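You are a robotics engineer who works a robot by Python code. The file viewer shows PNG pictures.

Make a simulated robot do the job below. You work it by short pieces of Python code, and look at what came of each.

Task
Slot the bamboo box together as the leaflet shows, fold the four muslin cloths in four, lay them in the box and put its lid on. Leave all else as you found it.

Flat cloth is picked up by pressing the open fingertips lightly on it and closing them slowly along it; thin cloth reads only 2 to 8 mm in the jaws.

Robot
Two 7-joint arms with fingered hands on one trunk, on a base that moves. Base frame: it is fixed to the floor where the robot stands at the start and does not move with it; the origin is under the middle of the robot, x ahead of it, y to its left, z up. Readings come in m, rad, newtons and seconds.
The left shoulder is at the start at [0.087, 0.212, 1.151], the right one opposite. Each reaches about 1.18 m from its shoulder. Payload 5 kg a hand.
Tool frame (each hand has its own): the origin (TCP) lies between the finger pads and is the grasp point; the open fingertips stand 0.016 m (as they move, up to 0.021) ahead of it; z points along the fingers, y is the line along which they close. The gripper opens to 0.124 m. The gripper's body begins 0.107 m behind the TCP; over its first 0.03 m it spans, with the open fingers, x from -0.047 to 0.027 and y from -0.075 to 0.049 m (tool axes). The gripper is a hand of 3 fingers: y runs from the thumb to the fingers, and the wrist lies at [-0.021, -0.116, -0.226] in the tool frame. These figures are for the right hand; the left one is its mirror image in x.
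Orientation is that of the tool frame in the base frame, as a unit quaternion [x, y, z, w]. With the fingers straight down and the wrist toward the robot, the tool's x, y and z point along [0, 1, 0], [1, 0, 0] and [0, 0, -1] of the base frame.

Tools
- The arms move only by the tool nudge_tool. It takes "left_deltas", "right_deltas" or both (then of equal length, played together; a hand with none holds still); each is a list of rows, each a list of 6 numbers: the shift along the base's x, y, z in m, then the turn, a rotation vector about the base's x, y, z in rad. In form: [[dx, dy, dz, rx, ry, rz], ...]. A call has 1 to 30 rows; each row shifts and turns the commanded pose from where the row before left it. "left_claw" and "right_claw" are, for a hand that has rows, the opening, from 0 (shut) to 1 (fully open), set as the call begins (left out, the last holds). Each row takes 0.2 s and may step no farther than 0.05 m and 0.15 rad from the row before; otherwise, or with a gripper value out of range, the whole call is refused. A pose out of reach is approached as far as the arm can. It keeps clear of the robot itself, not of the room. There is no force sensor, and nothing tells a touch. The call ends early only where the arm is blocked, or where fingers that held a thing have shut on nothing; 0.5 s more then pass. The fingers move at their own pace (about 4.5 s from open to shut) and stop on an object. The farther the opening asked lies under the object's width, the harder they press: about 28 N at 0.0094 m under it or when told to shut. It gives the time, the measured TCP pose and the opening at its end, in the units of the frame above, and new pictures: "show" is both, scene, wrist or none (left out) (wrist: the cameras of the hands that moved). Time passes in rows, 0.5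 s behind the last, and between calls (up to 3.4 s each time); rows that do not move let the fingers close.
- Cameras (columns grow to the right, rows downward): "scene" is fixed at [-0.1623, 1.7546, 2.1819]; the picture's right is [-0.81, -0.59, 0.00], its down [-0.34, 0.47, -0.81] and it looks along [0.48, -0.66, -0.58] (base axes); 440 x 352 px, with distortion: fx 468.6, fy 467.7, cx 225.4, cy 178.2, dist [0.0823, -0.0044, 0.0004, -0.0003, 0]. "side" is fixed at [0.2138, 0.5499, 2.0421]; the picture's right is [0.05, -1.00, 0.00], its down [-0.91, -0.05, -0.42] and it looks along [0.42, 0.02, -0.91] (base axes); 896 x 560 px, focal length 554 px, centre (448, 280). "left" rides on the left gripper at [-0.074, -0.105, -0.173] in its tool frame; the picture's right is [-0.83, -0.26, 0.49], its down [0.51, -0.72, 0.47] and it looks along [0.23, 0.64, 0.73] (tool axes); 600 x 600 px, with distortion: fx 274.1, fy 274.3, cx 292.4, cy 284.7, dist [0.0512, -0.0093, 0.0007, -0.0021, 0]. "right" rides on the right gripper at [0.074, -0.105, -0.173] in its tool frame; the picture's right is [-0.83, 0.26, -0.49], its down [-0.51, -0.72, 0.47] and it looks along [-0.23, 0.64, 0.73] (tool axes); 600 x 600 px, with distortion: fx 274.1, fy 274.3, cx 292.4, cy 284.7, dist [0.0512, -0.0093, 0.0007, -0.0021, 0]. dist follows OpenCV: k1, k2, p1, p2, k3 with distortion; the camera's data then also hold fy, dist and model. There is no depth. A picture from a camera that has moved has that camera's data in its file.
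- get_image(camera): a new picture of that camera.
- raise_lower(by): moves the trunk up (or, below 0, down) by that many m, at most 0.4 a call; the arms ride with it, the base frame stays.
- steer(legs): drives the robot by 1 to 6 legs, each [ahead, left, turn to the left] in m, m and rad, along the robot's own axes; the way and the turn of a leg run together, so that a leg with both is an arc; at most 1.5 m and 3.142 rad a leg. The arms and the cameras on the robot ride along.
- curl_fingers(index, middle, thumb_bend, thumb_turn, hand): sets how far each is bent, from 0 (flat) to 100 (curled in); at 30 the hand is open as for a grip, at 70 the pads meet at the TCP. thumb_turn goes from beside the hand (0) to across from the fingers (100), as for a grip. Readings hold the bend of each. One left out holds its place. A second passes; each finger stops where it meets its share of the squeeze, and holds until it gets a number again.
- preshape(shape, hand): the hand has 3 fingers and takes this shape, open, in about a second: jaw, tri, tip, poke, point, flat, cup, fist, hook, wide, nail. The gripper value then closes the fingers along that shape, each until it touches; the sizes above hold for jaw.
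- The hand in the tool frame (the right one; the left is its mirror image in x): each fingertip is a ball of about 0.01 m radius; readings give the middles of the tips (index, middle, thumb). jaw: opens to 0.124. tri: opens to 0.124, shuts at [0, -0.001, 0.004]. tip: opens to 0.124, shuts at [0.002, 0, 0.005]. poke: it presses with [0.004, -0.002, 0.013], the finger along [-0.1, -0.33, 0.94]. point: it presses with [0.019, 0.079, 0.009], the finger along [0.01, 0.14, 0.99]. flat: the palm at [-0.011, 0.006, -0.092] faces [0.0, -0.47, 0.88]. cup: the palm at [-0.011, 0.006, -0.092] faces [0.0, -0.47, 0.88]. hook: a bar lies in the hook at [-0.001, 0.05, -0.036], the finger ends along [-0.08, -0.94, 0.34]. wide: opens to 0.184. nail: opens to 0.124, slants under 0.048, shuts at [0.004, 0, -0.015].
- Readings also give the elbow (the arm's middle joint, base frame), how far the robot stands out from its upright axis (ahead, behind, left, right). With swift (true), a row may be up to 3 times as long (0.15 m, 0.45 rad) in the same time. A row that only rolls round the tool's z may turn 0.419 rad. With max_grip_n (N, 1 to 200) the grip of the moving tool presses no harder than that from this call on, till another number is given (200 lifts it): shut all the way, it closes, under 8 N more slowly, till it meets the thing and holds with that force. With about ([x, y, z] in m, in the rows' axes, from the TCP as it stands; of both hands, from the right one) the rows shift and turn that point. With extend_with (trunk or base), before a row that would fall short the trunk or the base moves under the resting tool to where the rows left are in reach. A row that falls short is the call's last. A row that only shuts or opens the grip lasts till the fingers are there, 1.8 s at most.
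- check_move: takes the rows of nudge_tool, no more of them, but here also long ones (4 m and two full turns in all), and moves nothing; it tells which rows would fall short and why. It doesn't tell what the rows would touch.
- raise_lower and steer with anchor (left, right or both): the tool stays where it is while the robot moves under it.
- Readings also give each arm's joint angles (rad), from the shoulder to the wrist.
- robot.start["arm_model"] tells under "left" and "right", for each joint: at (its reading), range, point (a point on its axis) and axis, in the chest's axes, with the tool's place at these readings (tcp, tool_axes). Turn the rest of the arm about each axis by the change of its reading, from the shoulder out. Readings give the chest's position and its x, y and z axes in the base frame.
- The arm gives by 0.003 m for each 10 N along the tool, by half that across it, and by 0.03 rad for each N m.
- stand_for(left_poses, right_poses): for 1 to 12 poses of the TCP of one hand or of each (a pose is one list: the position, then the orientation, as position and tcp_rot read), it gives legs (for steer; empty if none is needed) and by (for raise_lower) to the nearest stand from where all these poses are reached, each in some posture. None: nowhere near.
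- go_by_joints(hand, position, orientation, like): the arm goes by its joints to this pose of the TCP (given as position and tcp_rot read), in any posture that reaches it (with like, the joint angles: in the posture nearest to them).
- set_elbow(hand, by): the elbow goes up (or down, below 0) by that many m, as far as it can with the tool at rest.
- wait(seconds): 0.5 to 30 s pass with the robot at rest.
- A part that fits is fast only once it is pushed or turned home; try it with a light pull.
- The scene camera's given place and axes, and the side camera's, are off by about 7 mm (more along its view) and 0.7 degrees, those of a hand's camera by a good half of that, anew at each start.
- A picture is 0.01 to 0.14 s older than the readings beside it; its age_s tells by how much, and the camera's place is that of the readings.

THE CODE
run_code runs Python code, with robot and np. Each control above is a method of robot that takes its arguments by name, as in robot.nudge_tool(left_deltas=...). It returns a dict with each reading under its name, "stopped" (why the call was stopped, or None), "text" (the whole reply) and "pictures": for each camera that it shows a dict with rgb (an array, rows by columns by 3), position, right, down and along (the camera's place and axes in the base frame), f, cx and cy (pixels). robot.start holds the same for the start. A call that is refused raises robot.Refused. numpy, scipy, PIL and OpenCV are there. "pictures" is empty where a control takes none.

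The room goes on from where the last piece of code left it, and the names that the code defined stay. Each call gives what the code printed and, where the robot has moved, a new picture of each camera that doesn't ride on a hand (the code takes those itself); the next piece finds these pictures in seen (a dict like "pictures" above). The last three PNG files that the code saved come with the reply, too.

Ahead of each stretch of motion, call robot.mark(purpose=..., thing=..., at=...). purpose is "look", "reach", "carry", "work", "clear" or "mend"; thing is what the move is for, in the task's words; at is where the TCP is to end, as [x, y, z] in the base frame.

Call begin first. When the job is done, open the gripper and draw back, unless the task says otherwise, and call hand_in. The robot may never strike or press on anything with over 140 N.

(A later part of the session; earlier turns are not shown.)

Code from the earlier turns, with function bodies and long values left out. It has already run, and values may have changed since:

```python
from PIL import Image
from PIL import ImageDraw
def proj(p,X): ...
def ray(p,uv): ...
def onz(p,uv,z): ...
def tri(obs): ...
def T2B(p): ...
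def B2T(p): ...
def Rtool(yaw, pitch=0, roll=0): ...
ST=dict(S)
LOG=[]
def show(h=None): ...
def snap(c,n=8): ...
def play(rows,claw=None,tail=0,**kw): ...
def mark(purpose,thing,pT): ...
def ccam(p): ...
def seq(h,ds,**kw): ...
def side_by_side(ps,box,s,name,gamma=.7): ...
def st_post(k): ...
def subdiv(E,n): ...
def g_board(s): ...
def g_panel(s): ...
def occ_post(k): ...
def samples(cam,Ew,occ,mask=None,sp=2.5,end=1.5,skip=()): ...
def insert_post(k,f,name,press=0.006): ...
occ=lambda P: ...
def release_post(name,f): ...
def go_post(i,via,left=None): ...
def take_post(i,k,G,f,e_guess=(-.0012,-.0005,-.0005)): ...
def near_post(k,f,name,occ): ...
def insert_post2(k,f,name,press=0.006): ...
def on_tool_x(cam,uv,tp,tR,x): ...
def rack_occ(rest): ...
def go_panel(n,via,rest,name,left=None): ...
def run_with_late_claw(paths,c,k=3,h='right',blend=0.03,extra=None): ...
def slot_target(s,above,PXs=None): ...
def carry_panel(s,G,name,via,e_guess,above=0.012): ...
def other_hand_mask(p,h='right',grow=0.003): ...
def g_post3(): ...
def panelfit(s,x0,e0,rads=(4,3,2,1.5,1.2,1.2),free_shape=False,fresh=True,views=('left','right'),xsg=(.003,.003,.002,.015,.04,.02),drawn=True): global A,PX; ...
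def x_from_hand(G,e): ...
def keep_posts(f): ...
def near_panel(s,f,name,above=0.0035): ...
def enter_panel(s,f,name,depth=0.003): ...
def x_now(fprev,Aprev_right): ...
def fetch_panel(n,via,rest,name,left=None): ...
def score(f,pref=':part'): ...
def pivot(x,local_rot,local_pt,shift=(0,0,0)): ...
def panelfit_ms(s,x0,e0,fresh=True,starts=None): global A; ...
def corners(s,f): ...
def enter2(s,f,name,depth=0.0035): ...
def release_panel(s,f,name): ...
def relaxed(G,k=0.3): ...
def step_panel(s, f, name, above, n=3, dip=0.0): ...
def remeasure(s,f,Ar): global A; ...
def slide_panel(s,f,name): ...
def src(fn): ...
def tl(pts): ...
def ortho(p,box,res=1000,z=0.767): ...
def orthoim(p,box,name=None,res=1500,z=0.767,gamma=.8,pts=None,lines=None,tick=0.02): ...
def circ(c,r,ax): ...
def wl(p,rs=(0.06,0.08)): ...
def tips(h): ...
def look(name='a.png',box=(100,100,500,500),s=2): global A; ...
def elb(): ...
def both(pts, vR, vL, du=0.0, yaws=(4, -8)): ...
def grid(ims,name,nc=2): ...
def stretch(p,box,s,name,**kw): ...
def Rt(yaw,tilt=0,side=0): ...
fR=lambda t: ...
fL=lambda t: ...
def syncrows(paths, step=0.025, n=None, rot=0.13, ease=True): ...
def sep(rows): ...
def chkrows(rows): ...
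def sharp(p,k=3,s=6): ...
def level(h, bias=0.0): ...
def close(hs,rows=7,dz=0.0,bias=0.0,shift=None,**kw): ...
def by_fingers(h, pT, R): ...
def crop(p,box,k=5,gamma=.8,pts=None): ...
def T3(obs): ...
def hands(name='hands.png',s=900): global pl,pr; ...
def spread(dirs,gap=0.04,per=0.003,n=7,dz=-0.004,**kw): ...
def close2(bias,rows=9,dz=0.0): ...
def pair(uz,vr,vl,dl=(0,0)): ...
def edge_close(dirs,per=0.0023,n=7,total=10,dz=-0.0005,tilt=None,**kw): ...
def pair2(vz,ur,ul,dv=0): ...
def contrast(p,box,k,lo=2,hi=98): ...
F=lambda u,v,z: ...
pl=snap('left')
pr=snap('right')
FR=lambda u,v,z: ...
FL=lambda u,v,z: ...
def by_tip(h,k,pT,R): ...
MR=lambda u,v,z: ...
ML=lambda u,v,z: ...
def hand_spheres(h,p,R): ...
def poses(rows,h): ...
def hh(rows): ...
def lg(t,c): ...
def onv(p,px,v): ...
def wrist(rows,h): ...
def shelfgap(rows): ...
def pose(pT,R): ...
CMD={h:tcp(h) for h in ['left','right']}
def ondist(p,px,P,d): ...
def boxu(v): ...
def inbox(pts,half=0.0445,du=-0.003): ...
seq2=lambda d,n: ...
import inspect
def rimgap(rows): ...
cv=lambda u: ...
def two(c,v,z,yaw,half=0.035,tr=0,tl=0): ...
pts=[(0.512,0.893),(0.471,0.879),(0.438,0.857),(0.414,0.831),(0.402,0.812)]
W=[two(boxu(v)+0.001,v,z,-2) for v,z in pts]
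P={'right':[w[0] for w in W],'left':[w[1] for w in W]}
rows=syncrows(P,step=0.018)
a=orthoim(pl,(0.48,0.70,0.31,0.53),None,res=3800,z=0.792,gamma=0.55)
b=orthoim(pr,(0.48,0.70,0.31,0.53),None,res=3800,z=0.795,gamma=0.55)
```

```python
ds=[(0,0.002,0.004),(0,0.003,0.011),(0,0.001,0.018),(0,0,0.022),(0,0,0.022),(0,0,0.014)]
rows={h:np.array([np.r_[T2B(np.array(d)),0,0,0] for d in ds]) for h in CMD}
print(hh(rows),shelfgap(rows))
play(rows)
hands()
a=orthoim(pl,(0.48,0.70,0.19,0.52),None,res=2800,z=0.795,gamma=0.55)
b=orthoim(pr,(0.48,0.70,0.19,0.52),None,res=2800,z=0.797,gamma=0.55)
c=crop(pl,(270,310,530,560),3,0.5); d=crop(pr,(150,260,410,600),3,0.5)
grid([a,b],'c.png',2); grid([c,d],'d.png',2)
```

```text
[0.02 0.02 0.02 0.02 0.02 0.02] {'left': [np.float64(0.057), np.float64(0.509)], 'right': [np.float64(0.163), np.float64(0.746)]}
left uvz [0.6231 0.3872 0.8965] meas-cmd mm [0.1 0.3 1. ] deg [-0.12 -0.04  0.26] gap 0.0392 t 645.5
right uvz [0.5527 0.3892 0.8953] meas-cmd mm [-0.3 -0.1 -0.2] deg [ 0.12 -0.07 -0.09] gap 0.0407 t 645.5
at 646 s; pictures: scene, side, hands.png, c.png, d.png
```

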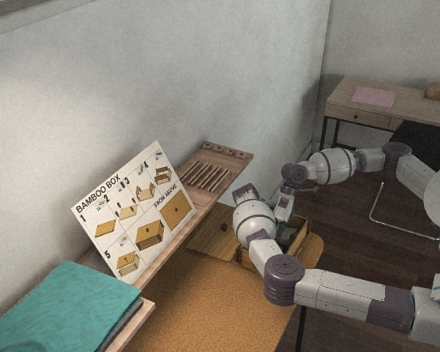

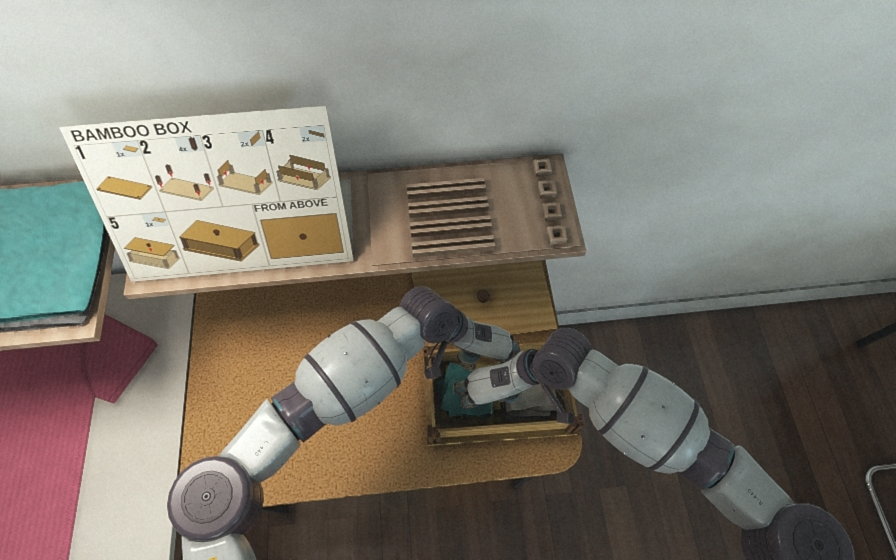

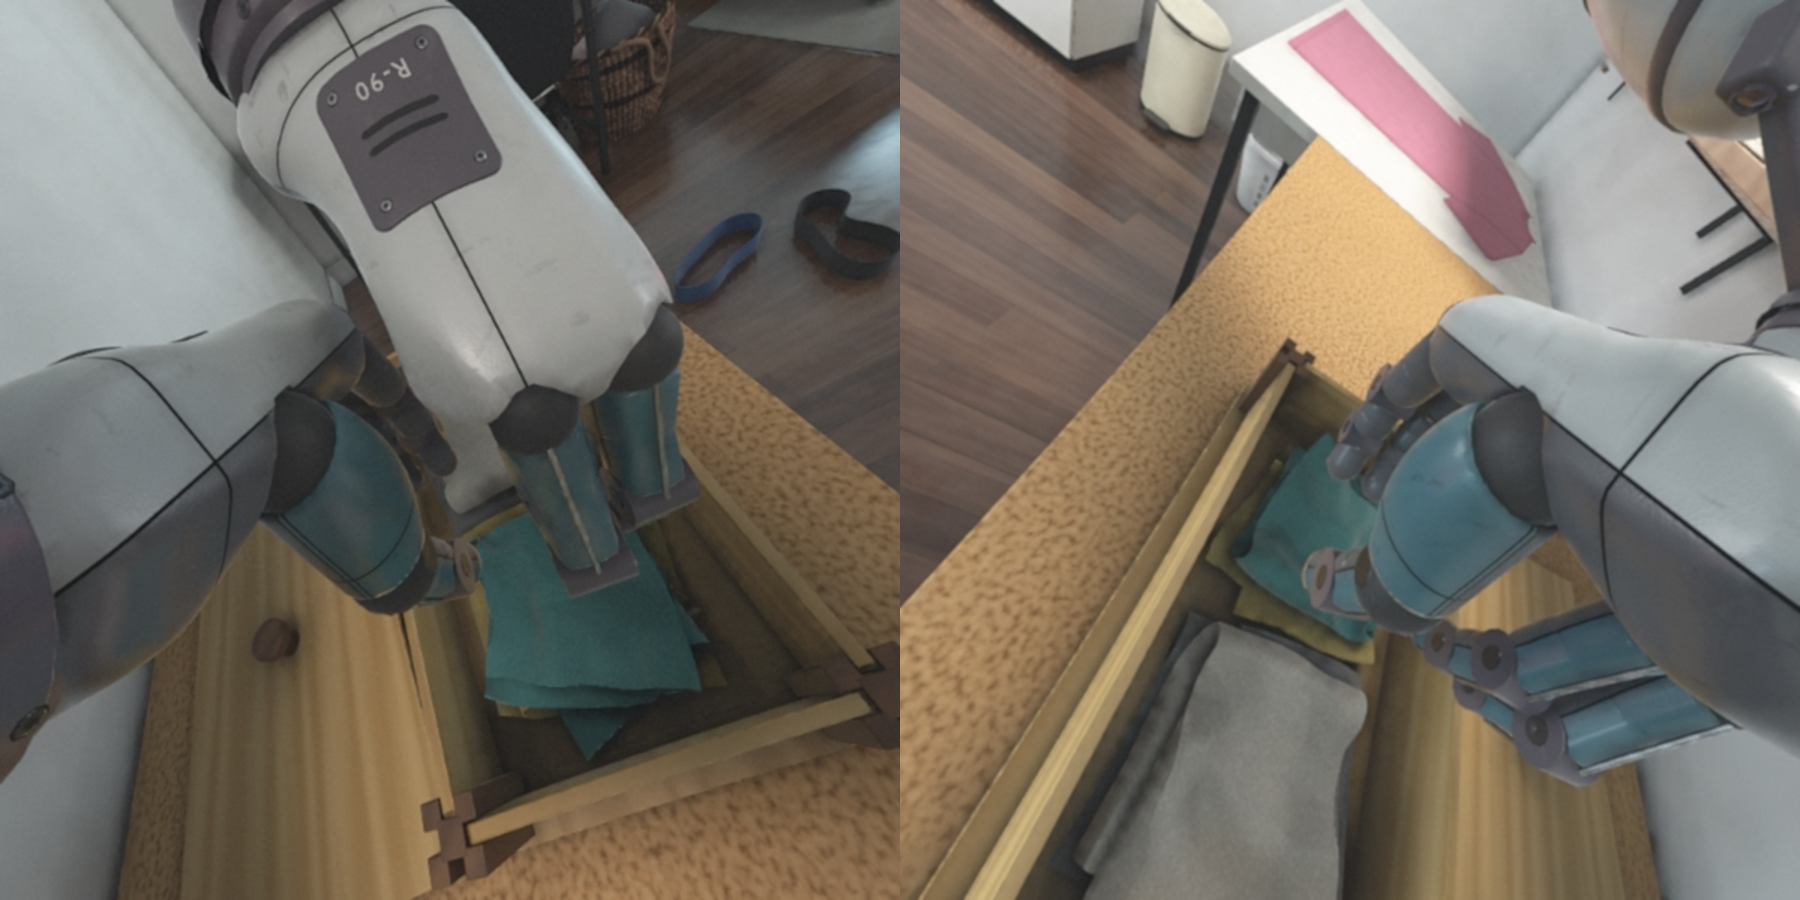

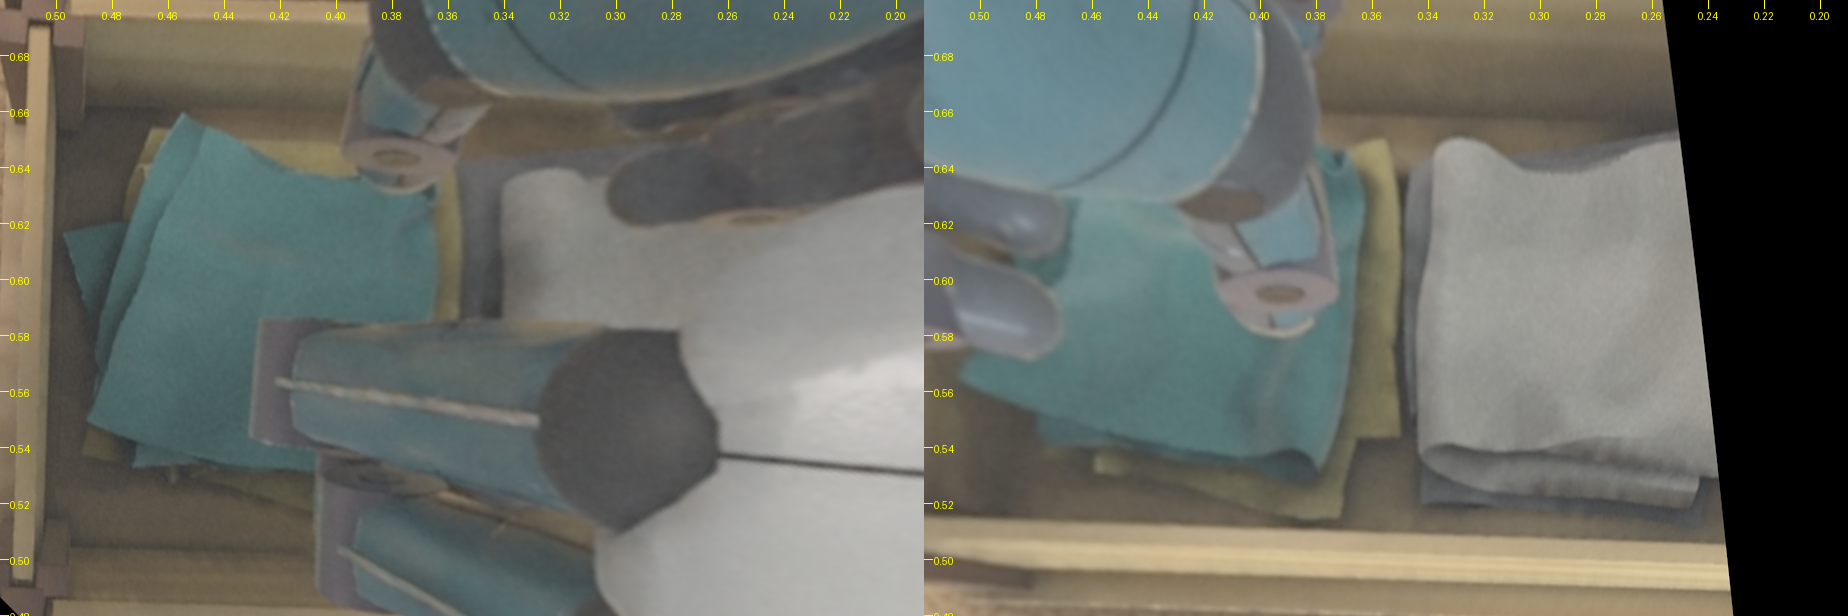

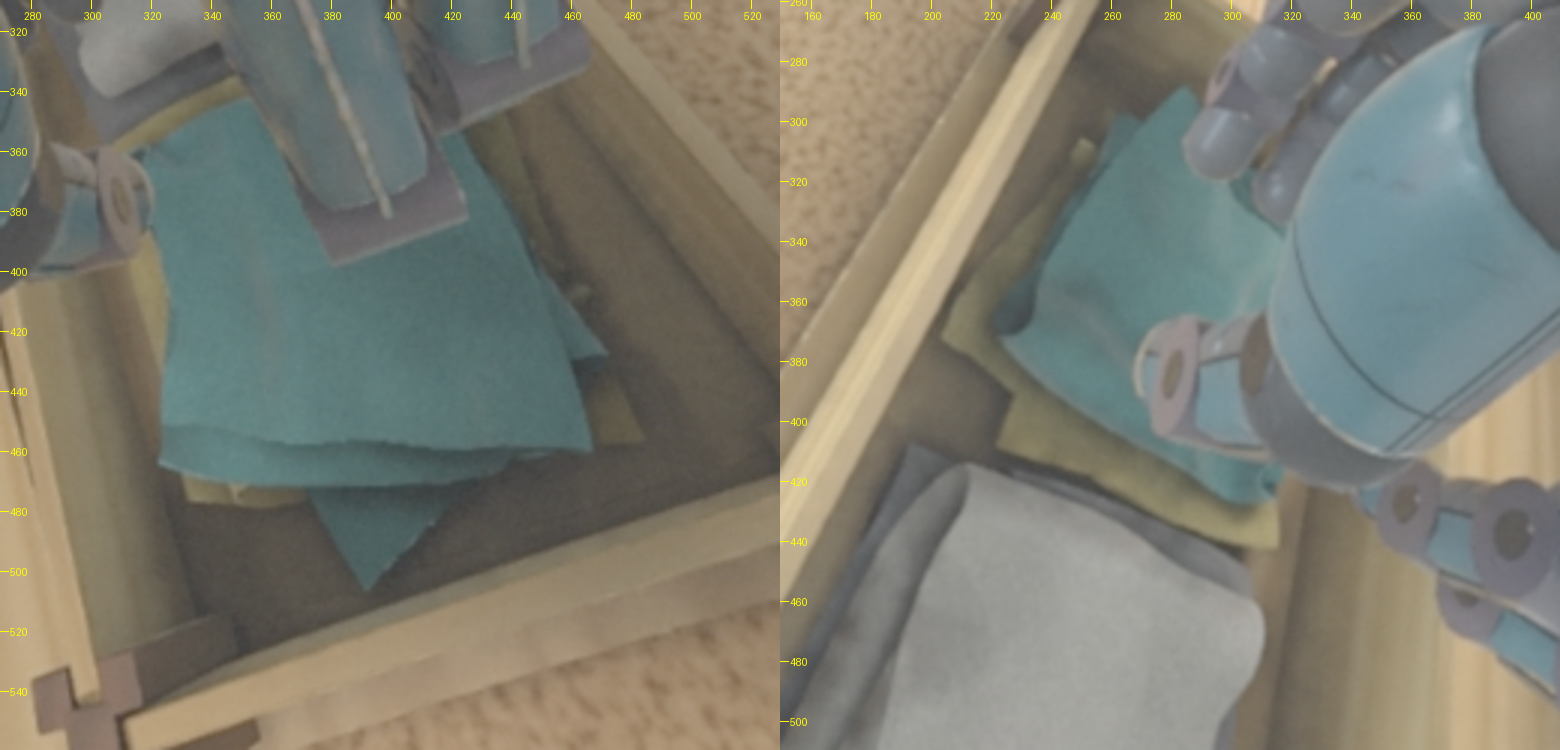

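```python
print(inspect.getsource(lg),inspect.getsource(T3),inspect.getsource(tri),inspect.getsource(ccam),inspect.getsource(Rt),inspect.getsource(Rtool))
print(len(LOG),[ (round(l[0],1),l[1]) if isinstance(l,(tuple,list)) else type(l) for l in LOG[-14:]])
a=crop(pl,(150,395,215,460),12,0.6)
ps=snap('side'); b=crop(ps,(465,278,503,316),20,0.7)
grid([a,b],'c.png',2)
```

```text
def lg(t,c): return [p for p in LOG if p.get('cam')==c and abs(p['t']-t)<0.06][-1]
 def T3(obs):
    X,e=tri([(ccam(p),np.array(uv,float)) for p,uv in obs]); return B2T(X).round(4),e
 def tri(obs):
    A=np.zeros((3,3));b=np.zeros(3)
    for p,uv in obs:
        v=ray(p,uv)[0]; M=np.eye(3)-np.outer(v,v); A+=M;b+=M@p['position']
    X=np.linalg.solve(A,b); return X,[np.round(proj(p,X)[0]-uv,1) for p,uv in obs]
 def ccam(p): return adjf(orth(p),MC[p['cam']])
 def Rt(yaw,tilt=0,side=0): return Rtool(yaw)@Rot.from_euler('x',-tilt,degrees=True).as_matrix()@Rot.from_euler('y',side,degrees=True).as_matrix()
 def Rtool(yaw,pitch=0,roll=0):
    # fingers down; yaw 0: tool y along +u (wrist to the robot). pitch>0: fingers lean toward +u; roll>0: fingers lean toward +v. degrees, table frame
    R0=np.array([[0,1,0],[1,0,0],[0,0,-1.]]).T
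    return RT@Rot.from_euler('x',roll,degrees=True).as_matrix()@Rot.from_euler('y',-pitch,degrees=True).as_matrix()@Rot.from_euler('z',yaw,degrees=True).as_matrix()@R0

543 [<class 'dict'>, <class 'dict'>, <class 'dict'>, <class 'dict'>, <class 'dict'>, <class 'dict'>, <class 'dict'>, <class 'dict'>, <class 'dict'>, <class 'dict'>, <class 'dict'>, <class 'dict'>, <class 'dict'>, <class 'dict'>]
at 646 s; pictures: c.png
```

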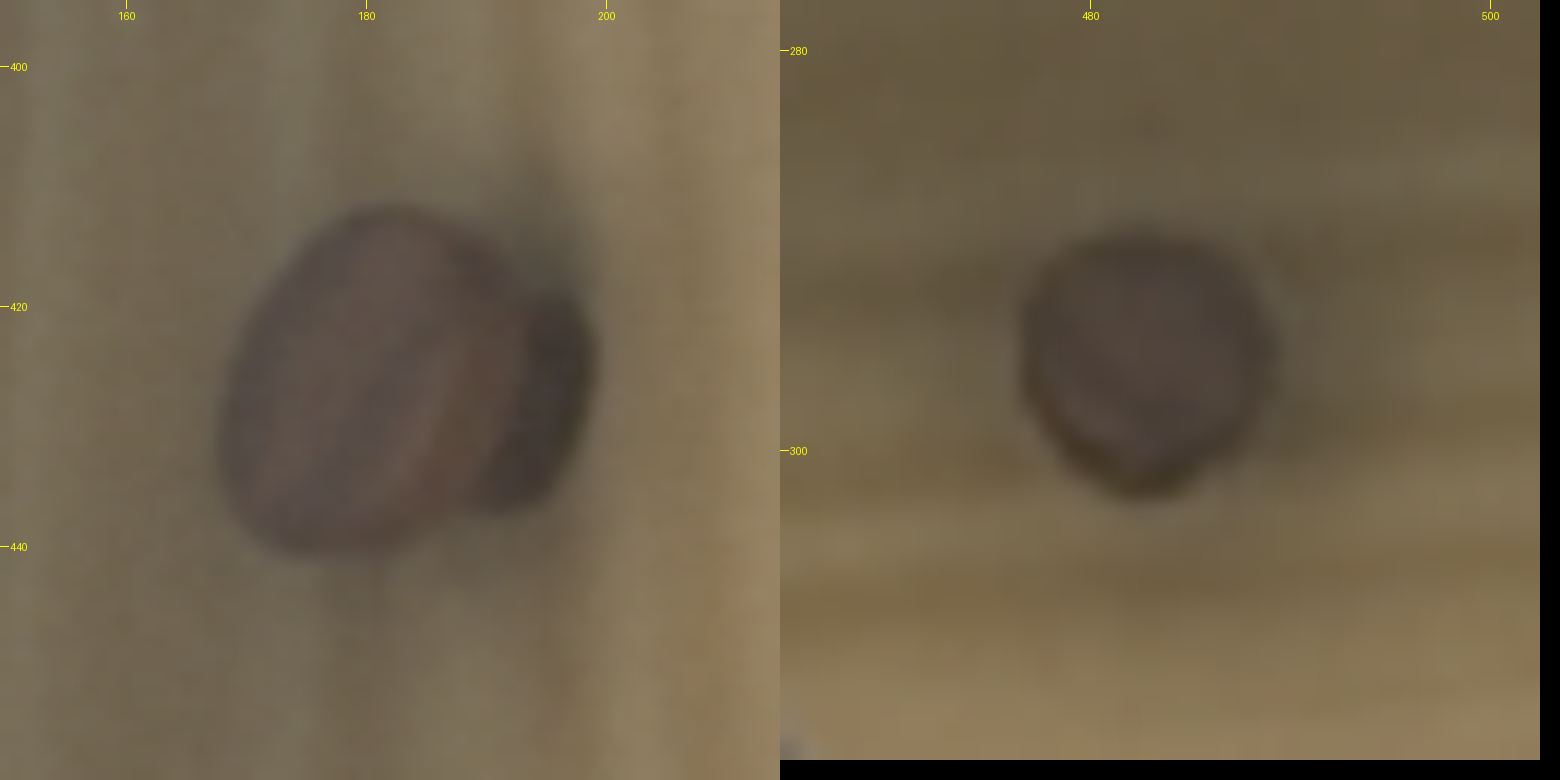

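```python
print([(p['cam'],round(p['t'],1)) for p in LOG[-40:]])
K=np.array([0.829,0.353,0.79])
ims=[];sel=[]
for p in LOG[::-1]:
    if p['cam'] in('left','right'):
        c=ccam(p); X=T2B(K); d=(X-c['position']); 
        if d@c['along']<0.05: continue
        q=proj(c,X[None])[0]
        if 30<q[0]<570 and 30<q[1]<570:
            patch=p['rgb'][int(q[1])-3:int(q[1])+4,int(q[0])-3:int(q[0])+4].reshape(-1,3).mean(0)
            if patch[0]>patch[2]*1.15 and patch[0]<110 and patch[0]>patch[1]*1.15: sel.append((np.linalg.norm(d),p,q))
sel.sort(key=lambda s:s[0])
print([(s[1]['cam'],round(s[1]['t'],1),round(s[0],3),B2T(s[1]['position']).round(2).tolist()) for s in sel[:30]])
```

```text
[('right', 600.4), ('left', 602.9), ('right', 602.9), ('side', 606.4), ('left', 606.4), ('right', 606.4), ('left', 608.2), ('right', 608.2), ('left', 608.2), ('right', 608.2), ('left', 610.7), ('right', 610.7), ('left', 612.4), ('right', 612.4), ('left', 615.1), ('right', 615.1), ('left', 619.0), ('right', 619.0), ('left', 622.2), ('right', 622.2), ('side', 622.2), ('left', 624.8), ('right', 624.8), ('left', 626.8), ('right', 626.8), ('left', 632.5), ('right', 632.5), ('left', 633.8), ('right', 633.8), ('left', 636.8), ('right', 636.8), ('left', 640.7), ('right', 640.7), ('left', 640.7), ('right', 640.7), ('left', 643.4), ('right', 643.4), ('left', 645.5), ('right', 645.5), ('side', 645.5)]
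[('left', 576.2, np.float64(0.344), [0.55, 0.43, 0.98]), ('left', 578.9, np.float64(0.347), [0.55, 0.46, 0.97]), ('left', 602.9, np.float64(0.348), [0.56, 0.46, 0.98]), ('left', 600.4, np.float64(0.348), [0.56, 0.44, 0.99]), ('right', 143.8, np.float64(0.349), [0.56, 0.43, 1.01]), ('right', 141.8, np.float64(0.349), [0.56, 0.43, 1.01]), ('right', 141.8, np.float64(0.349), [0.56, 0.43, 1.01]), ('right', 134.2, np.float64(0.393), [0.58, 0.44, 1.09]), ('right', 134.9, np.float64(0.393), [0.58, 0.44, 1.09]), ('right', 136.5, np.float64(0.393), [0.57, 0.43, 1.09]), ('right', 135.8, np.float64(0.394), [0.58, 0.44, 1.09]), ('right', 139.2, np.float64(0.394), [0.56, 0.43, 1.08]), ('right', 137.2, np.float64(0.395), [0.57, 0.43, 1.09]), ('right', 138.1, np.float64(0.397), [0.56, 0.43, 1.08]), ('right', 133.1, np.float64(0.398), [0.58, 0.44, 1.09]), ('right', 132.2, np.float64(0.404), [0.58, 0.43, 1.1]), ('left', 622.2, np.float64(0.405), [0.56, 0.48, 1.06]), ('right', 640.7, np.float64(0.411), [0.46, 0.3, 0.98]), ('right', 640.7, np.float64(0.411), [0.46, 0.3, 0.98]), ('right', 619.0, np.float64(0.411), [0.46, 0.28, 0.98]), ('left', 645.5, np.float64(0.415), [0.56, 0.49, 1.07]), ('right', 446.7, np.float64(0.419), [0.61, 0.65, 1.0]), ('right', 455.3, np.float64(0.431), [0.61, 0.64, 1.03]), ('left', 515.6, np.float64(0.489), [0.61, 0.75, 0.98]), ('right', 161.2, np.float64(0.491), [0.39, 0.44, 1.01]), ('left', 517.7, np.float64(0.511), [0.61, 0.77, 0.98]), ('right', 158.5, np.float64(0.525), [0.39, 0.44, 1.08]), ('right', 157.4, np.float64(0.53), [0.39, 0.44, 1.09]), ('right', 156.7, np.float64(0.53), [0.39, 0.44, 1.09]), ('right', 155.9, np.float64(0.531), [0.4, 0.44, 1.09])]
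at 646 s; pictures: none, as the robot has not moved
```

```python
views=[lg(602.9,'left'),lg(640.7,'right'),lg(446.7,'right'),lg(645.5,'left'),lg(143.8,'right'),lg(619.0,'right')]
def knobpts(c,rc=0.0155,rs=0.009,z0=0.773,z1=0.786,z2=0.796):
    a=np.linspace(0,2*np.pi,24,endpoint=False)
    return np.array([[c[0]+r*np.cos(t),c[1]+r*np.sin(t),z] for r,z in((rs,z0),(rc,z1),(rc,z2)) for t in a])
def kview(c,**kw):
    ims=[]
    for p in views:
        cc=ccam(p); Q=proj(cc,np.array([T2B(x) for x in knobpts(c,**kw)])); m=Q.mean(0).round().astype(int)
        x0,y0=m[0]-32,m[1]-32; k=10
        a=p['rgb'][y0:y0+64,x0:x0+64].astype(float)/255; a=(a**0.6*255).astype(np.uint8)
        im=Image.fromarray(a).resize((640,640),Image.BICUBIC); d=ImageDraw.Draw(im)
        for i,q in enumerate(Q):
            X,Y=(q[0]-x0+0.5)*k,(q[1]-y0+0.5)*k; d.ellipse([X-2,Y-2,X+2,Y+2],fill=[(0,255,0),(255,255,0),(255,0,0)][i//24])
        d.text((5,5),'%s %.1f x0 %d y0 %d'%(p['cam'],p['t'],x0,y0),fill=(255,255,255))
        ims.append(im)
    grid(ims,'c.png',3)
kview((0.829,0.353))
```

```text
at 646 s; pictures: c.png
```

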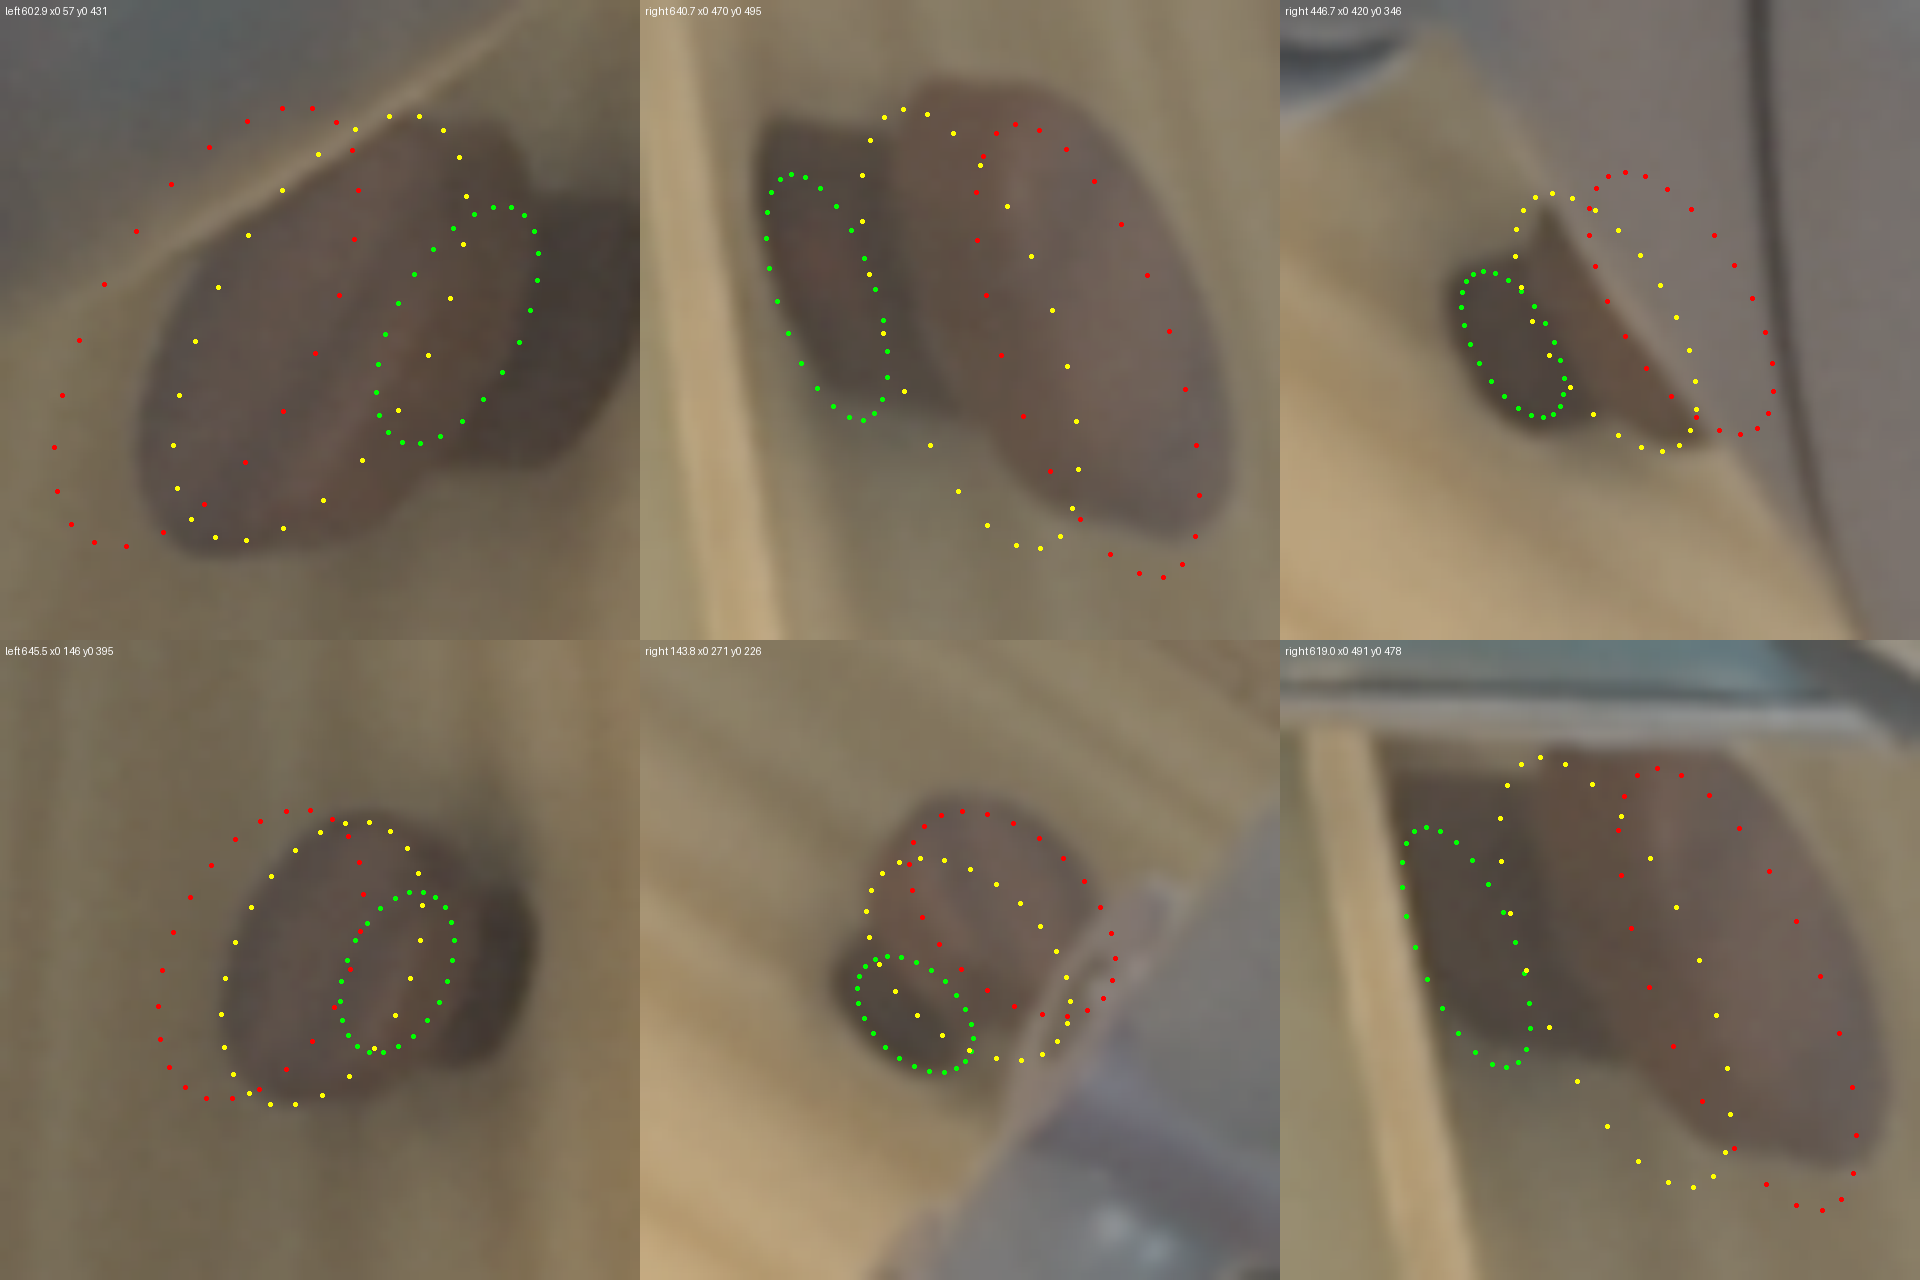

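```python
RS=Rt(0,20,0)
print((np.array([B2T(RS@np.array(t)) for t in [(0,-0.011,0.004),(0.008,0.010,0.005),(-0.016,0.010,0.005)]])).round(4))
P={'left':[((0.625,0.47,0.925),Rt(-90,0,-3.5)),((0.58,0.66,0.96),Rt(-75,5,-2)),((0.48,0.86,0.98),Rt(-45,15,0))],
   'right':[((0.548,0.385,0.91),Rt(80,2,-3)),((0.575,0.405,0.915),Rt(42,11,-1.5)),((0.634,0.436,0.875),RS)]}
rows=syncrows(P,step=0.035)
print(hh(rows),shelfgap(rows)); chkrows(rows)
def boxgap(rows,h,inside=True):
    # clearance of hand spheres (and tips) to the four walls
    out=[]
    for p,R in poses(rows,h):
        m=1 if h=='right' else -1
        Q,r=hand_spheres(h,p,R); Q=np.array([B2T(q) for q in Q])
        c,s=np.cos(-0.034),np.sin(-0.034); x=c*(Q[:,0]-0.586)+s*(Q[:,1]-0.3527); y=-s*(Q[:,0]-0.586)+c*(Q[:,1]-0.3527)
        L=np.c_[x,y,Q[:,2]]; d=[]
        for lo,hi in (((0.0845,-0.165,0.77),(0.1,0.165,0.853)),((-0.1,-0.165,0.77),(-0.0845,0.165,0.853)),((-0.1,0.148,0.77),(0.1,0.165,0.853)),((-0.1,-0.165,0.77),(0.1,-0.148,0.853))):
            d.append((np.linalg.norm(np.maximum(0,np.maximum(np.array(lo)-L,L-np.array(hi))),axis=1)-r).min())
        out.append(min(d))
    return np.round(out,3)
print(boxgap(rows,'right'),boxgap(rows,'left'))
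```

```text
[[-0.009  -0.     -0.0075]
 [ 0.0111  0.008  -0.0013]
 [ 0.0111 -0.016  -0.0013]]
[0.022 0.026 0.024 0.027 0.041 0.064 0.093 0.126 0.16  0.197 0.234 0.27  0.276 0.281 0.286 0.289] {'left': [np.float64(0.057), np.float64(0.2)], 'right': [np.float64(0.166), np.float64(0.637)]}
16 rows ok
[0.05  0.053 0.058 0.062 0.066 0.067 0.067 0.068 0.069 0.069 0.065 0.055 0.043 0.03  0.02  0.015] [0.043 0.051 0.061 0.064 0.066 0.076 0.094 0.118 0.145 0.174 0.205 0.235 0.266 0.297 0.32  0.331]
at 646 s; pictures: scene, side
```

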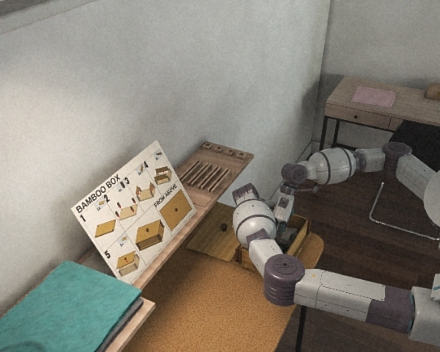

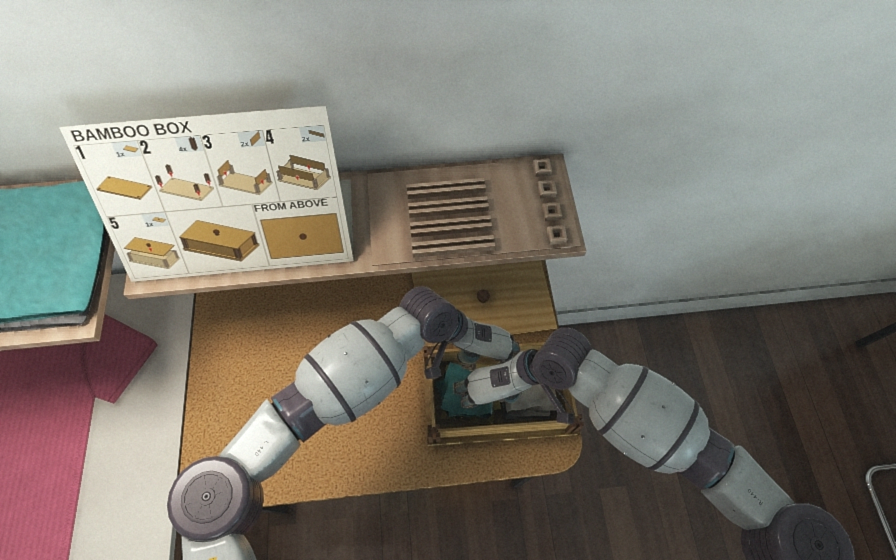

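```python
P['right'][-1]=((0.630,0.436,0.880),RS)
rows=syncrows(P,step=0.035)
mark('mend','teal muslin cloth',(0.630,0.436,0.806))
if chkrows(rows):
    play(rows,claw={'right':0.0}); elb(); hands()
    print(tips('right').round(4).tolist())
    a=orthoim(pr,(0.48,0.70,0.19,0.52),None,res=2800,z=0.797,gamma=0.55)
    ps=snap('side'); b=orthoim(ps,(0.48,0.70,0.19,0.52),None,res=2800,z=0.797,gamma=0.55)
    grid([a,b],'c.png',2)
```

```text
16 rows ok
left uvz [0.4806 0.8597 0.981 ] meas-cmd mm [ 0.6 -0.3  1. ] deg [ 0.01  0.05 -0.09] gap 0.0392 t 649.2
right uvz [0.6297 0.4362 0.8801] meas-cmd mm [-0.3  0.2  0.1] deg [ 0.43 -0.22 -0.06] gap 0.0 t 649.2
elbows [0.0012 1.2326 1.1611] [0.2506 0.0151 1.0559]
[[0.639, 0.4454, 0.8782], [0.6347, 0.42, 0.8777], [0.6238, 0.4366, 0.8743]]
at 649 s; pictures: scene, side, hands.png, c.png
```

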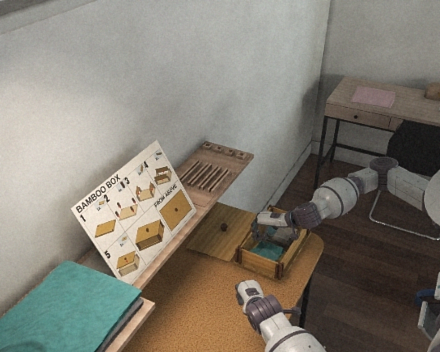

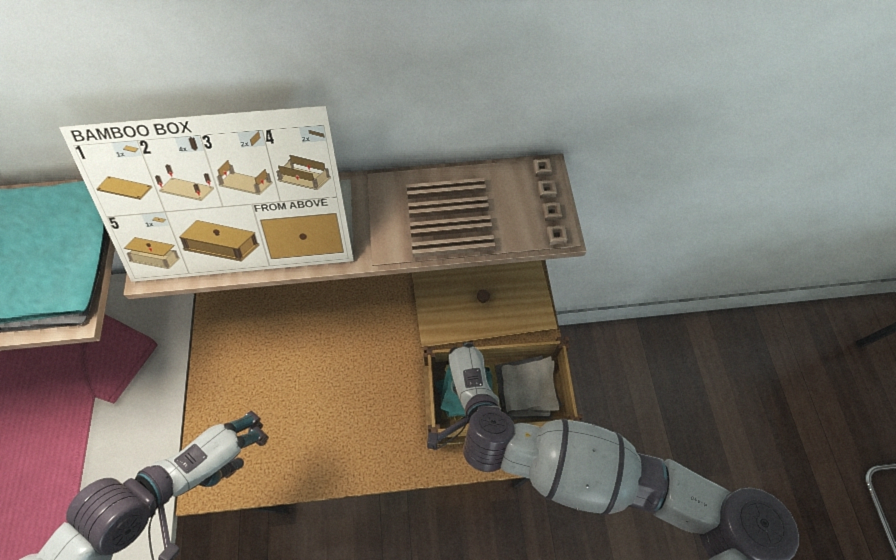

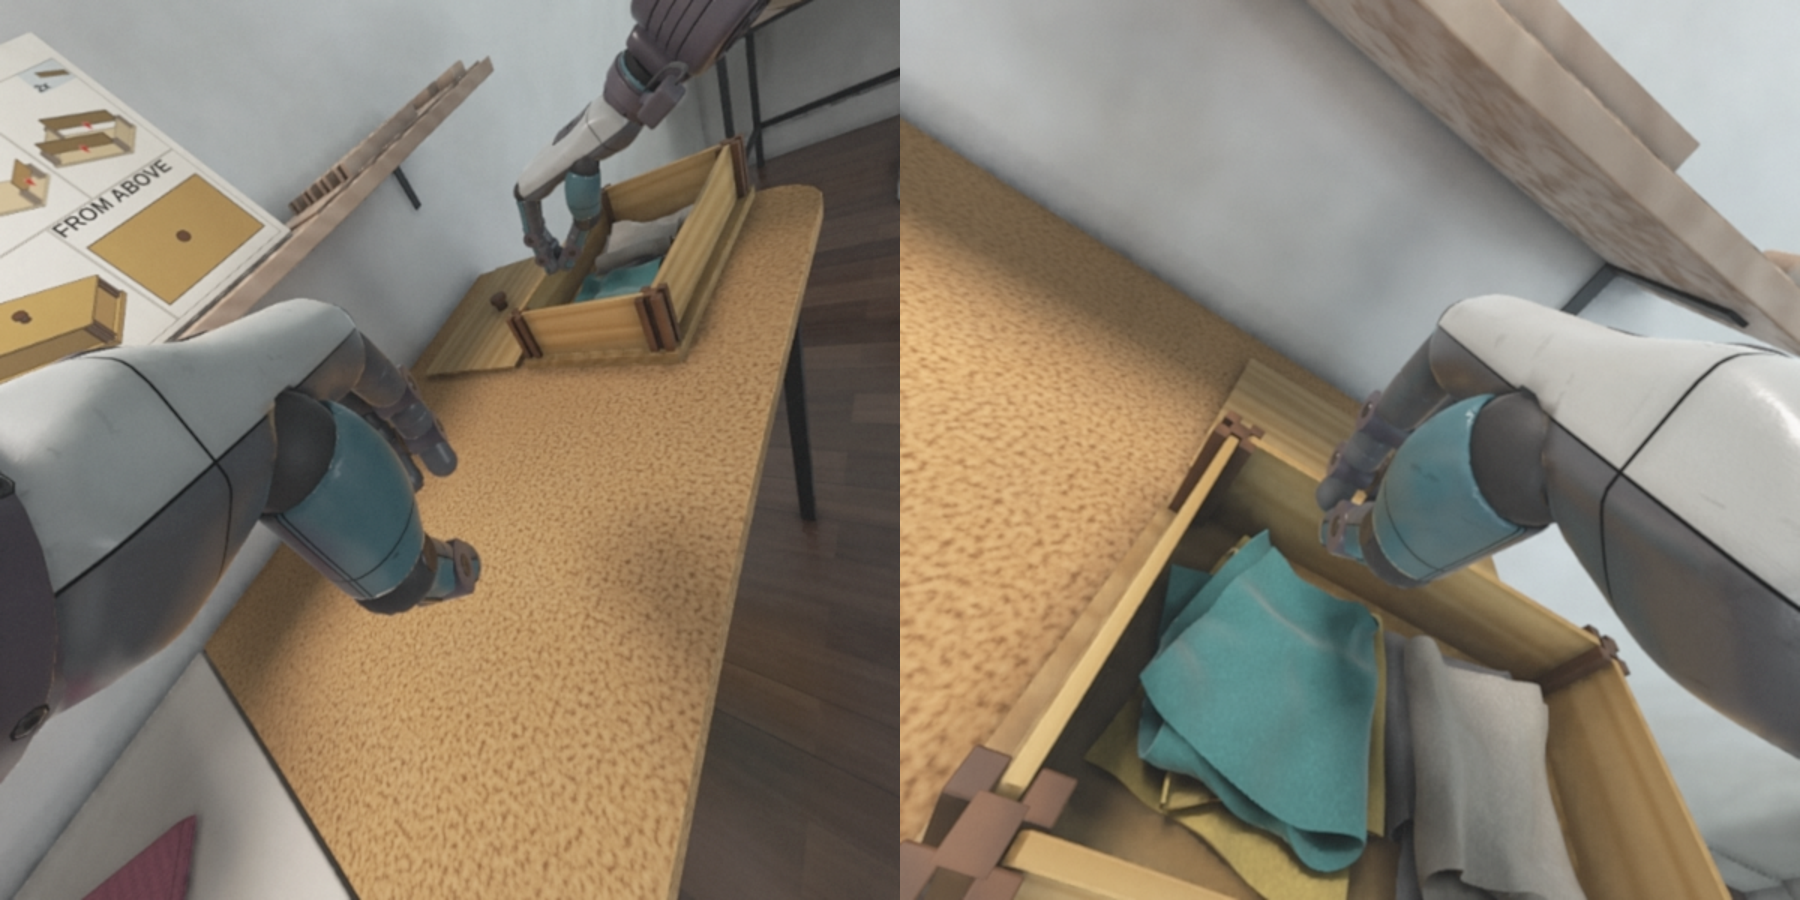

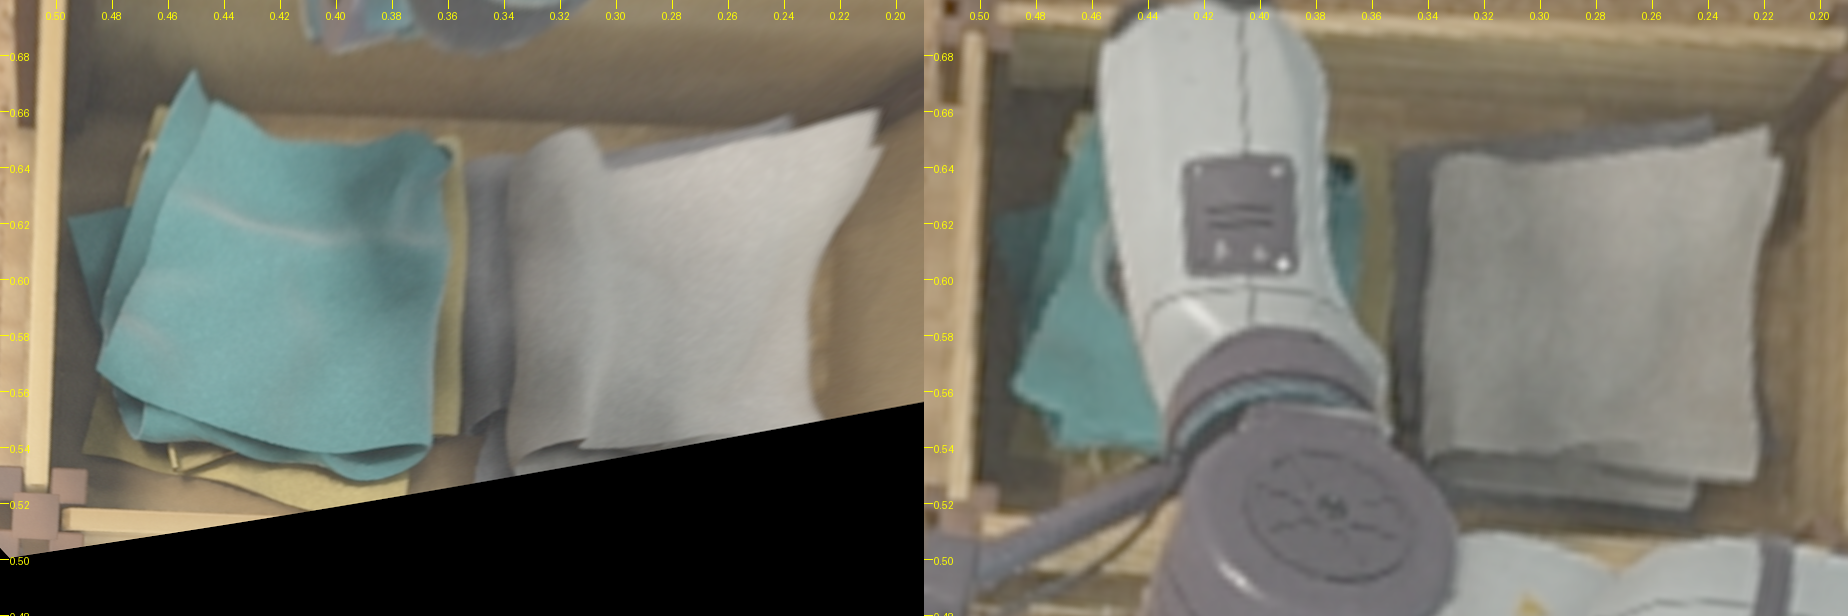

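```python
L0=lg(645.5,'left')
a=crop(pr,(140,330,340,600),4,0.55); b=crop(pr,(420,150,600,260),5,0.8); c=crop(pl,(240,90,300,150),8,0.8)
grid([a,b],'c.png',2)
print('ply2',T3([(L0,(322.5,464)),(pr,(246.3,353.5))]))
print('ply1',T3([(L0,(323.5,451)),(pr,(248,365))]))
print('ply4',T3([(L0,(391.5,506.5)),(pr,(181,377.5))]))
print('near top',T3([(L0,(466.5,460)),(pr,(160,452))]))
for px,z in(((473,178),1.07),((563,215),1.06)): print(B2T(onz(ccam(pr),np.array([px],float),z)[0]))
print(B2T(pr['position']))
c=ccam(pl); 
for px in((278,138),(265,112)):
    a_=B2T(c['position']); d=B2T(ray(c,np.array([px],float))[0]); print(a_+d*(1.005-a_[0])/d[0])
c=ccam(pr); a_=B2T(c['position']); d=B2T(ray(c,np.array([(473,178)],float))[0]); print(a_+d*(1.005-a_[0])/d[0])
d=B2T(ray(c,np.array([(563,215)],float))[0]); print([ (a_+d*(v-a_[1])/d[1]).round(3) for v in(0.22,0.25,0.28)])
```

```text
ply2 (array([0.65  , 0.4575, 0.8227]), [array([-0.3, -1.8]), array([-1.1, -0.8])])
ply1 (array([0.6498, 0.4485, 0.8108]), [array([-0.1, -0.5]), array([-0.3, -0.2])])
ply4 (array([0.6146, 0.4966, 0.8059]), [array([-0.4, -1.4]), array([-0.8, -0.5])])
near top (array([0.5519, 0.4892, 0.8318]), [array([-0.5, -1. ]), array([-0.9, -0.6])])
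[0.982  0.2417 1.07  ]
[0.7469 0.2748 1.06  ]
[0.4708 0.5096 1.0077]
[1.005  0.2307 0.965 ]
[1.005  0.2224 1.0402]
[1.005  0.2296 1.073 ]
[array([0.811, 0.22 , 1.073]), array([0.776, 0.25 , 1.066]), array([0.741, 0.28 , 1.059])]
at 649 s; pictures: c.png
```

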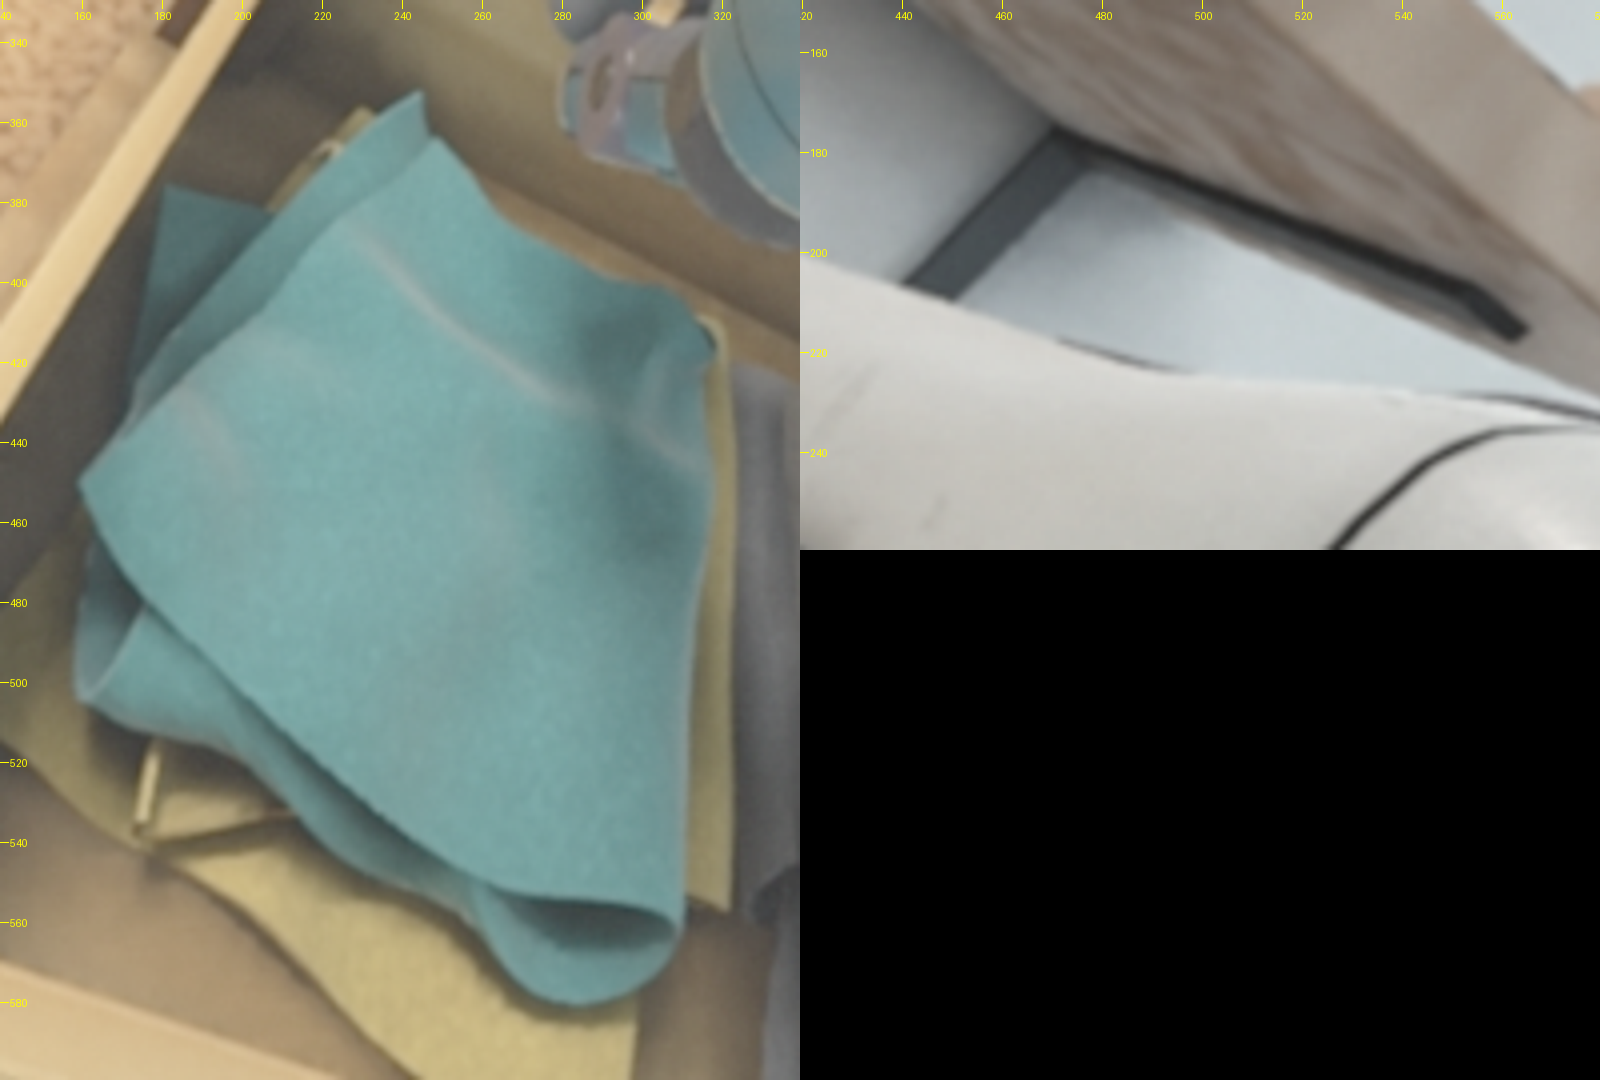

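```python
rows=syncrows({'right':[((0.629,0.424,0.83),RS),((0.629,0.426,0.8045),RS)]},step=0.016)
print(boxgap(rows,'right'))
if chkrows(rows):
    play(rows); print(tips('right').round(4).tolist()); hands()
    a=orthoim(pr,(0.50,0.70,0.33,0.53),None,res=4000,z=0.795,gamma=0.55); b=crop(pr,(120,300,360,600),3,0.55)
    grid([a,b],'c.png',2)
```

```text
[ 0.017  0.009  0.    -0.002 -0.002 -0.002 -0.002]
7 rows ok
right uvz [0.6281 0.4263 0.8049] meas-cmd mm [-0.9  0.3  0.4] deg [ 0.32 -0.29  0.08] gap 0.0 t 651.0
[[0.6361, 0.4359, 0.8033], [0.6299, 0.4107, 0.8016], [0.6255, 0.4259, 0.8015]]
at 651 s; pictures: scene, side, hands.png, c.png
```

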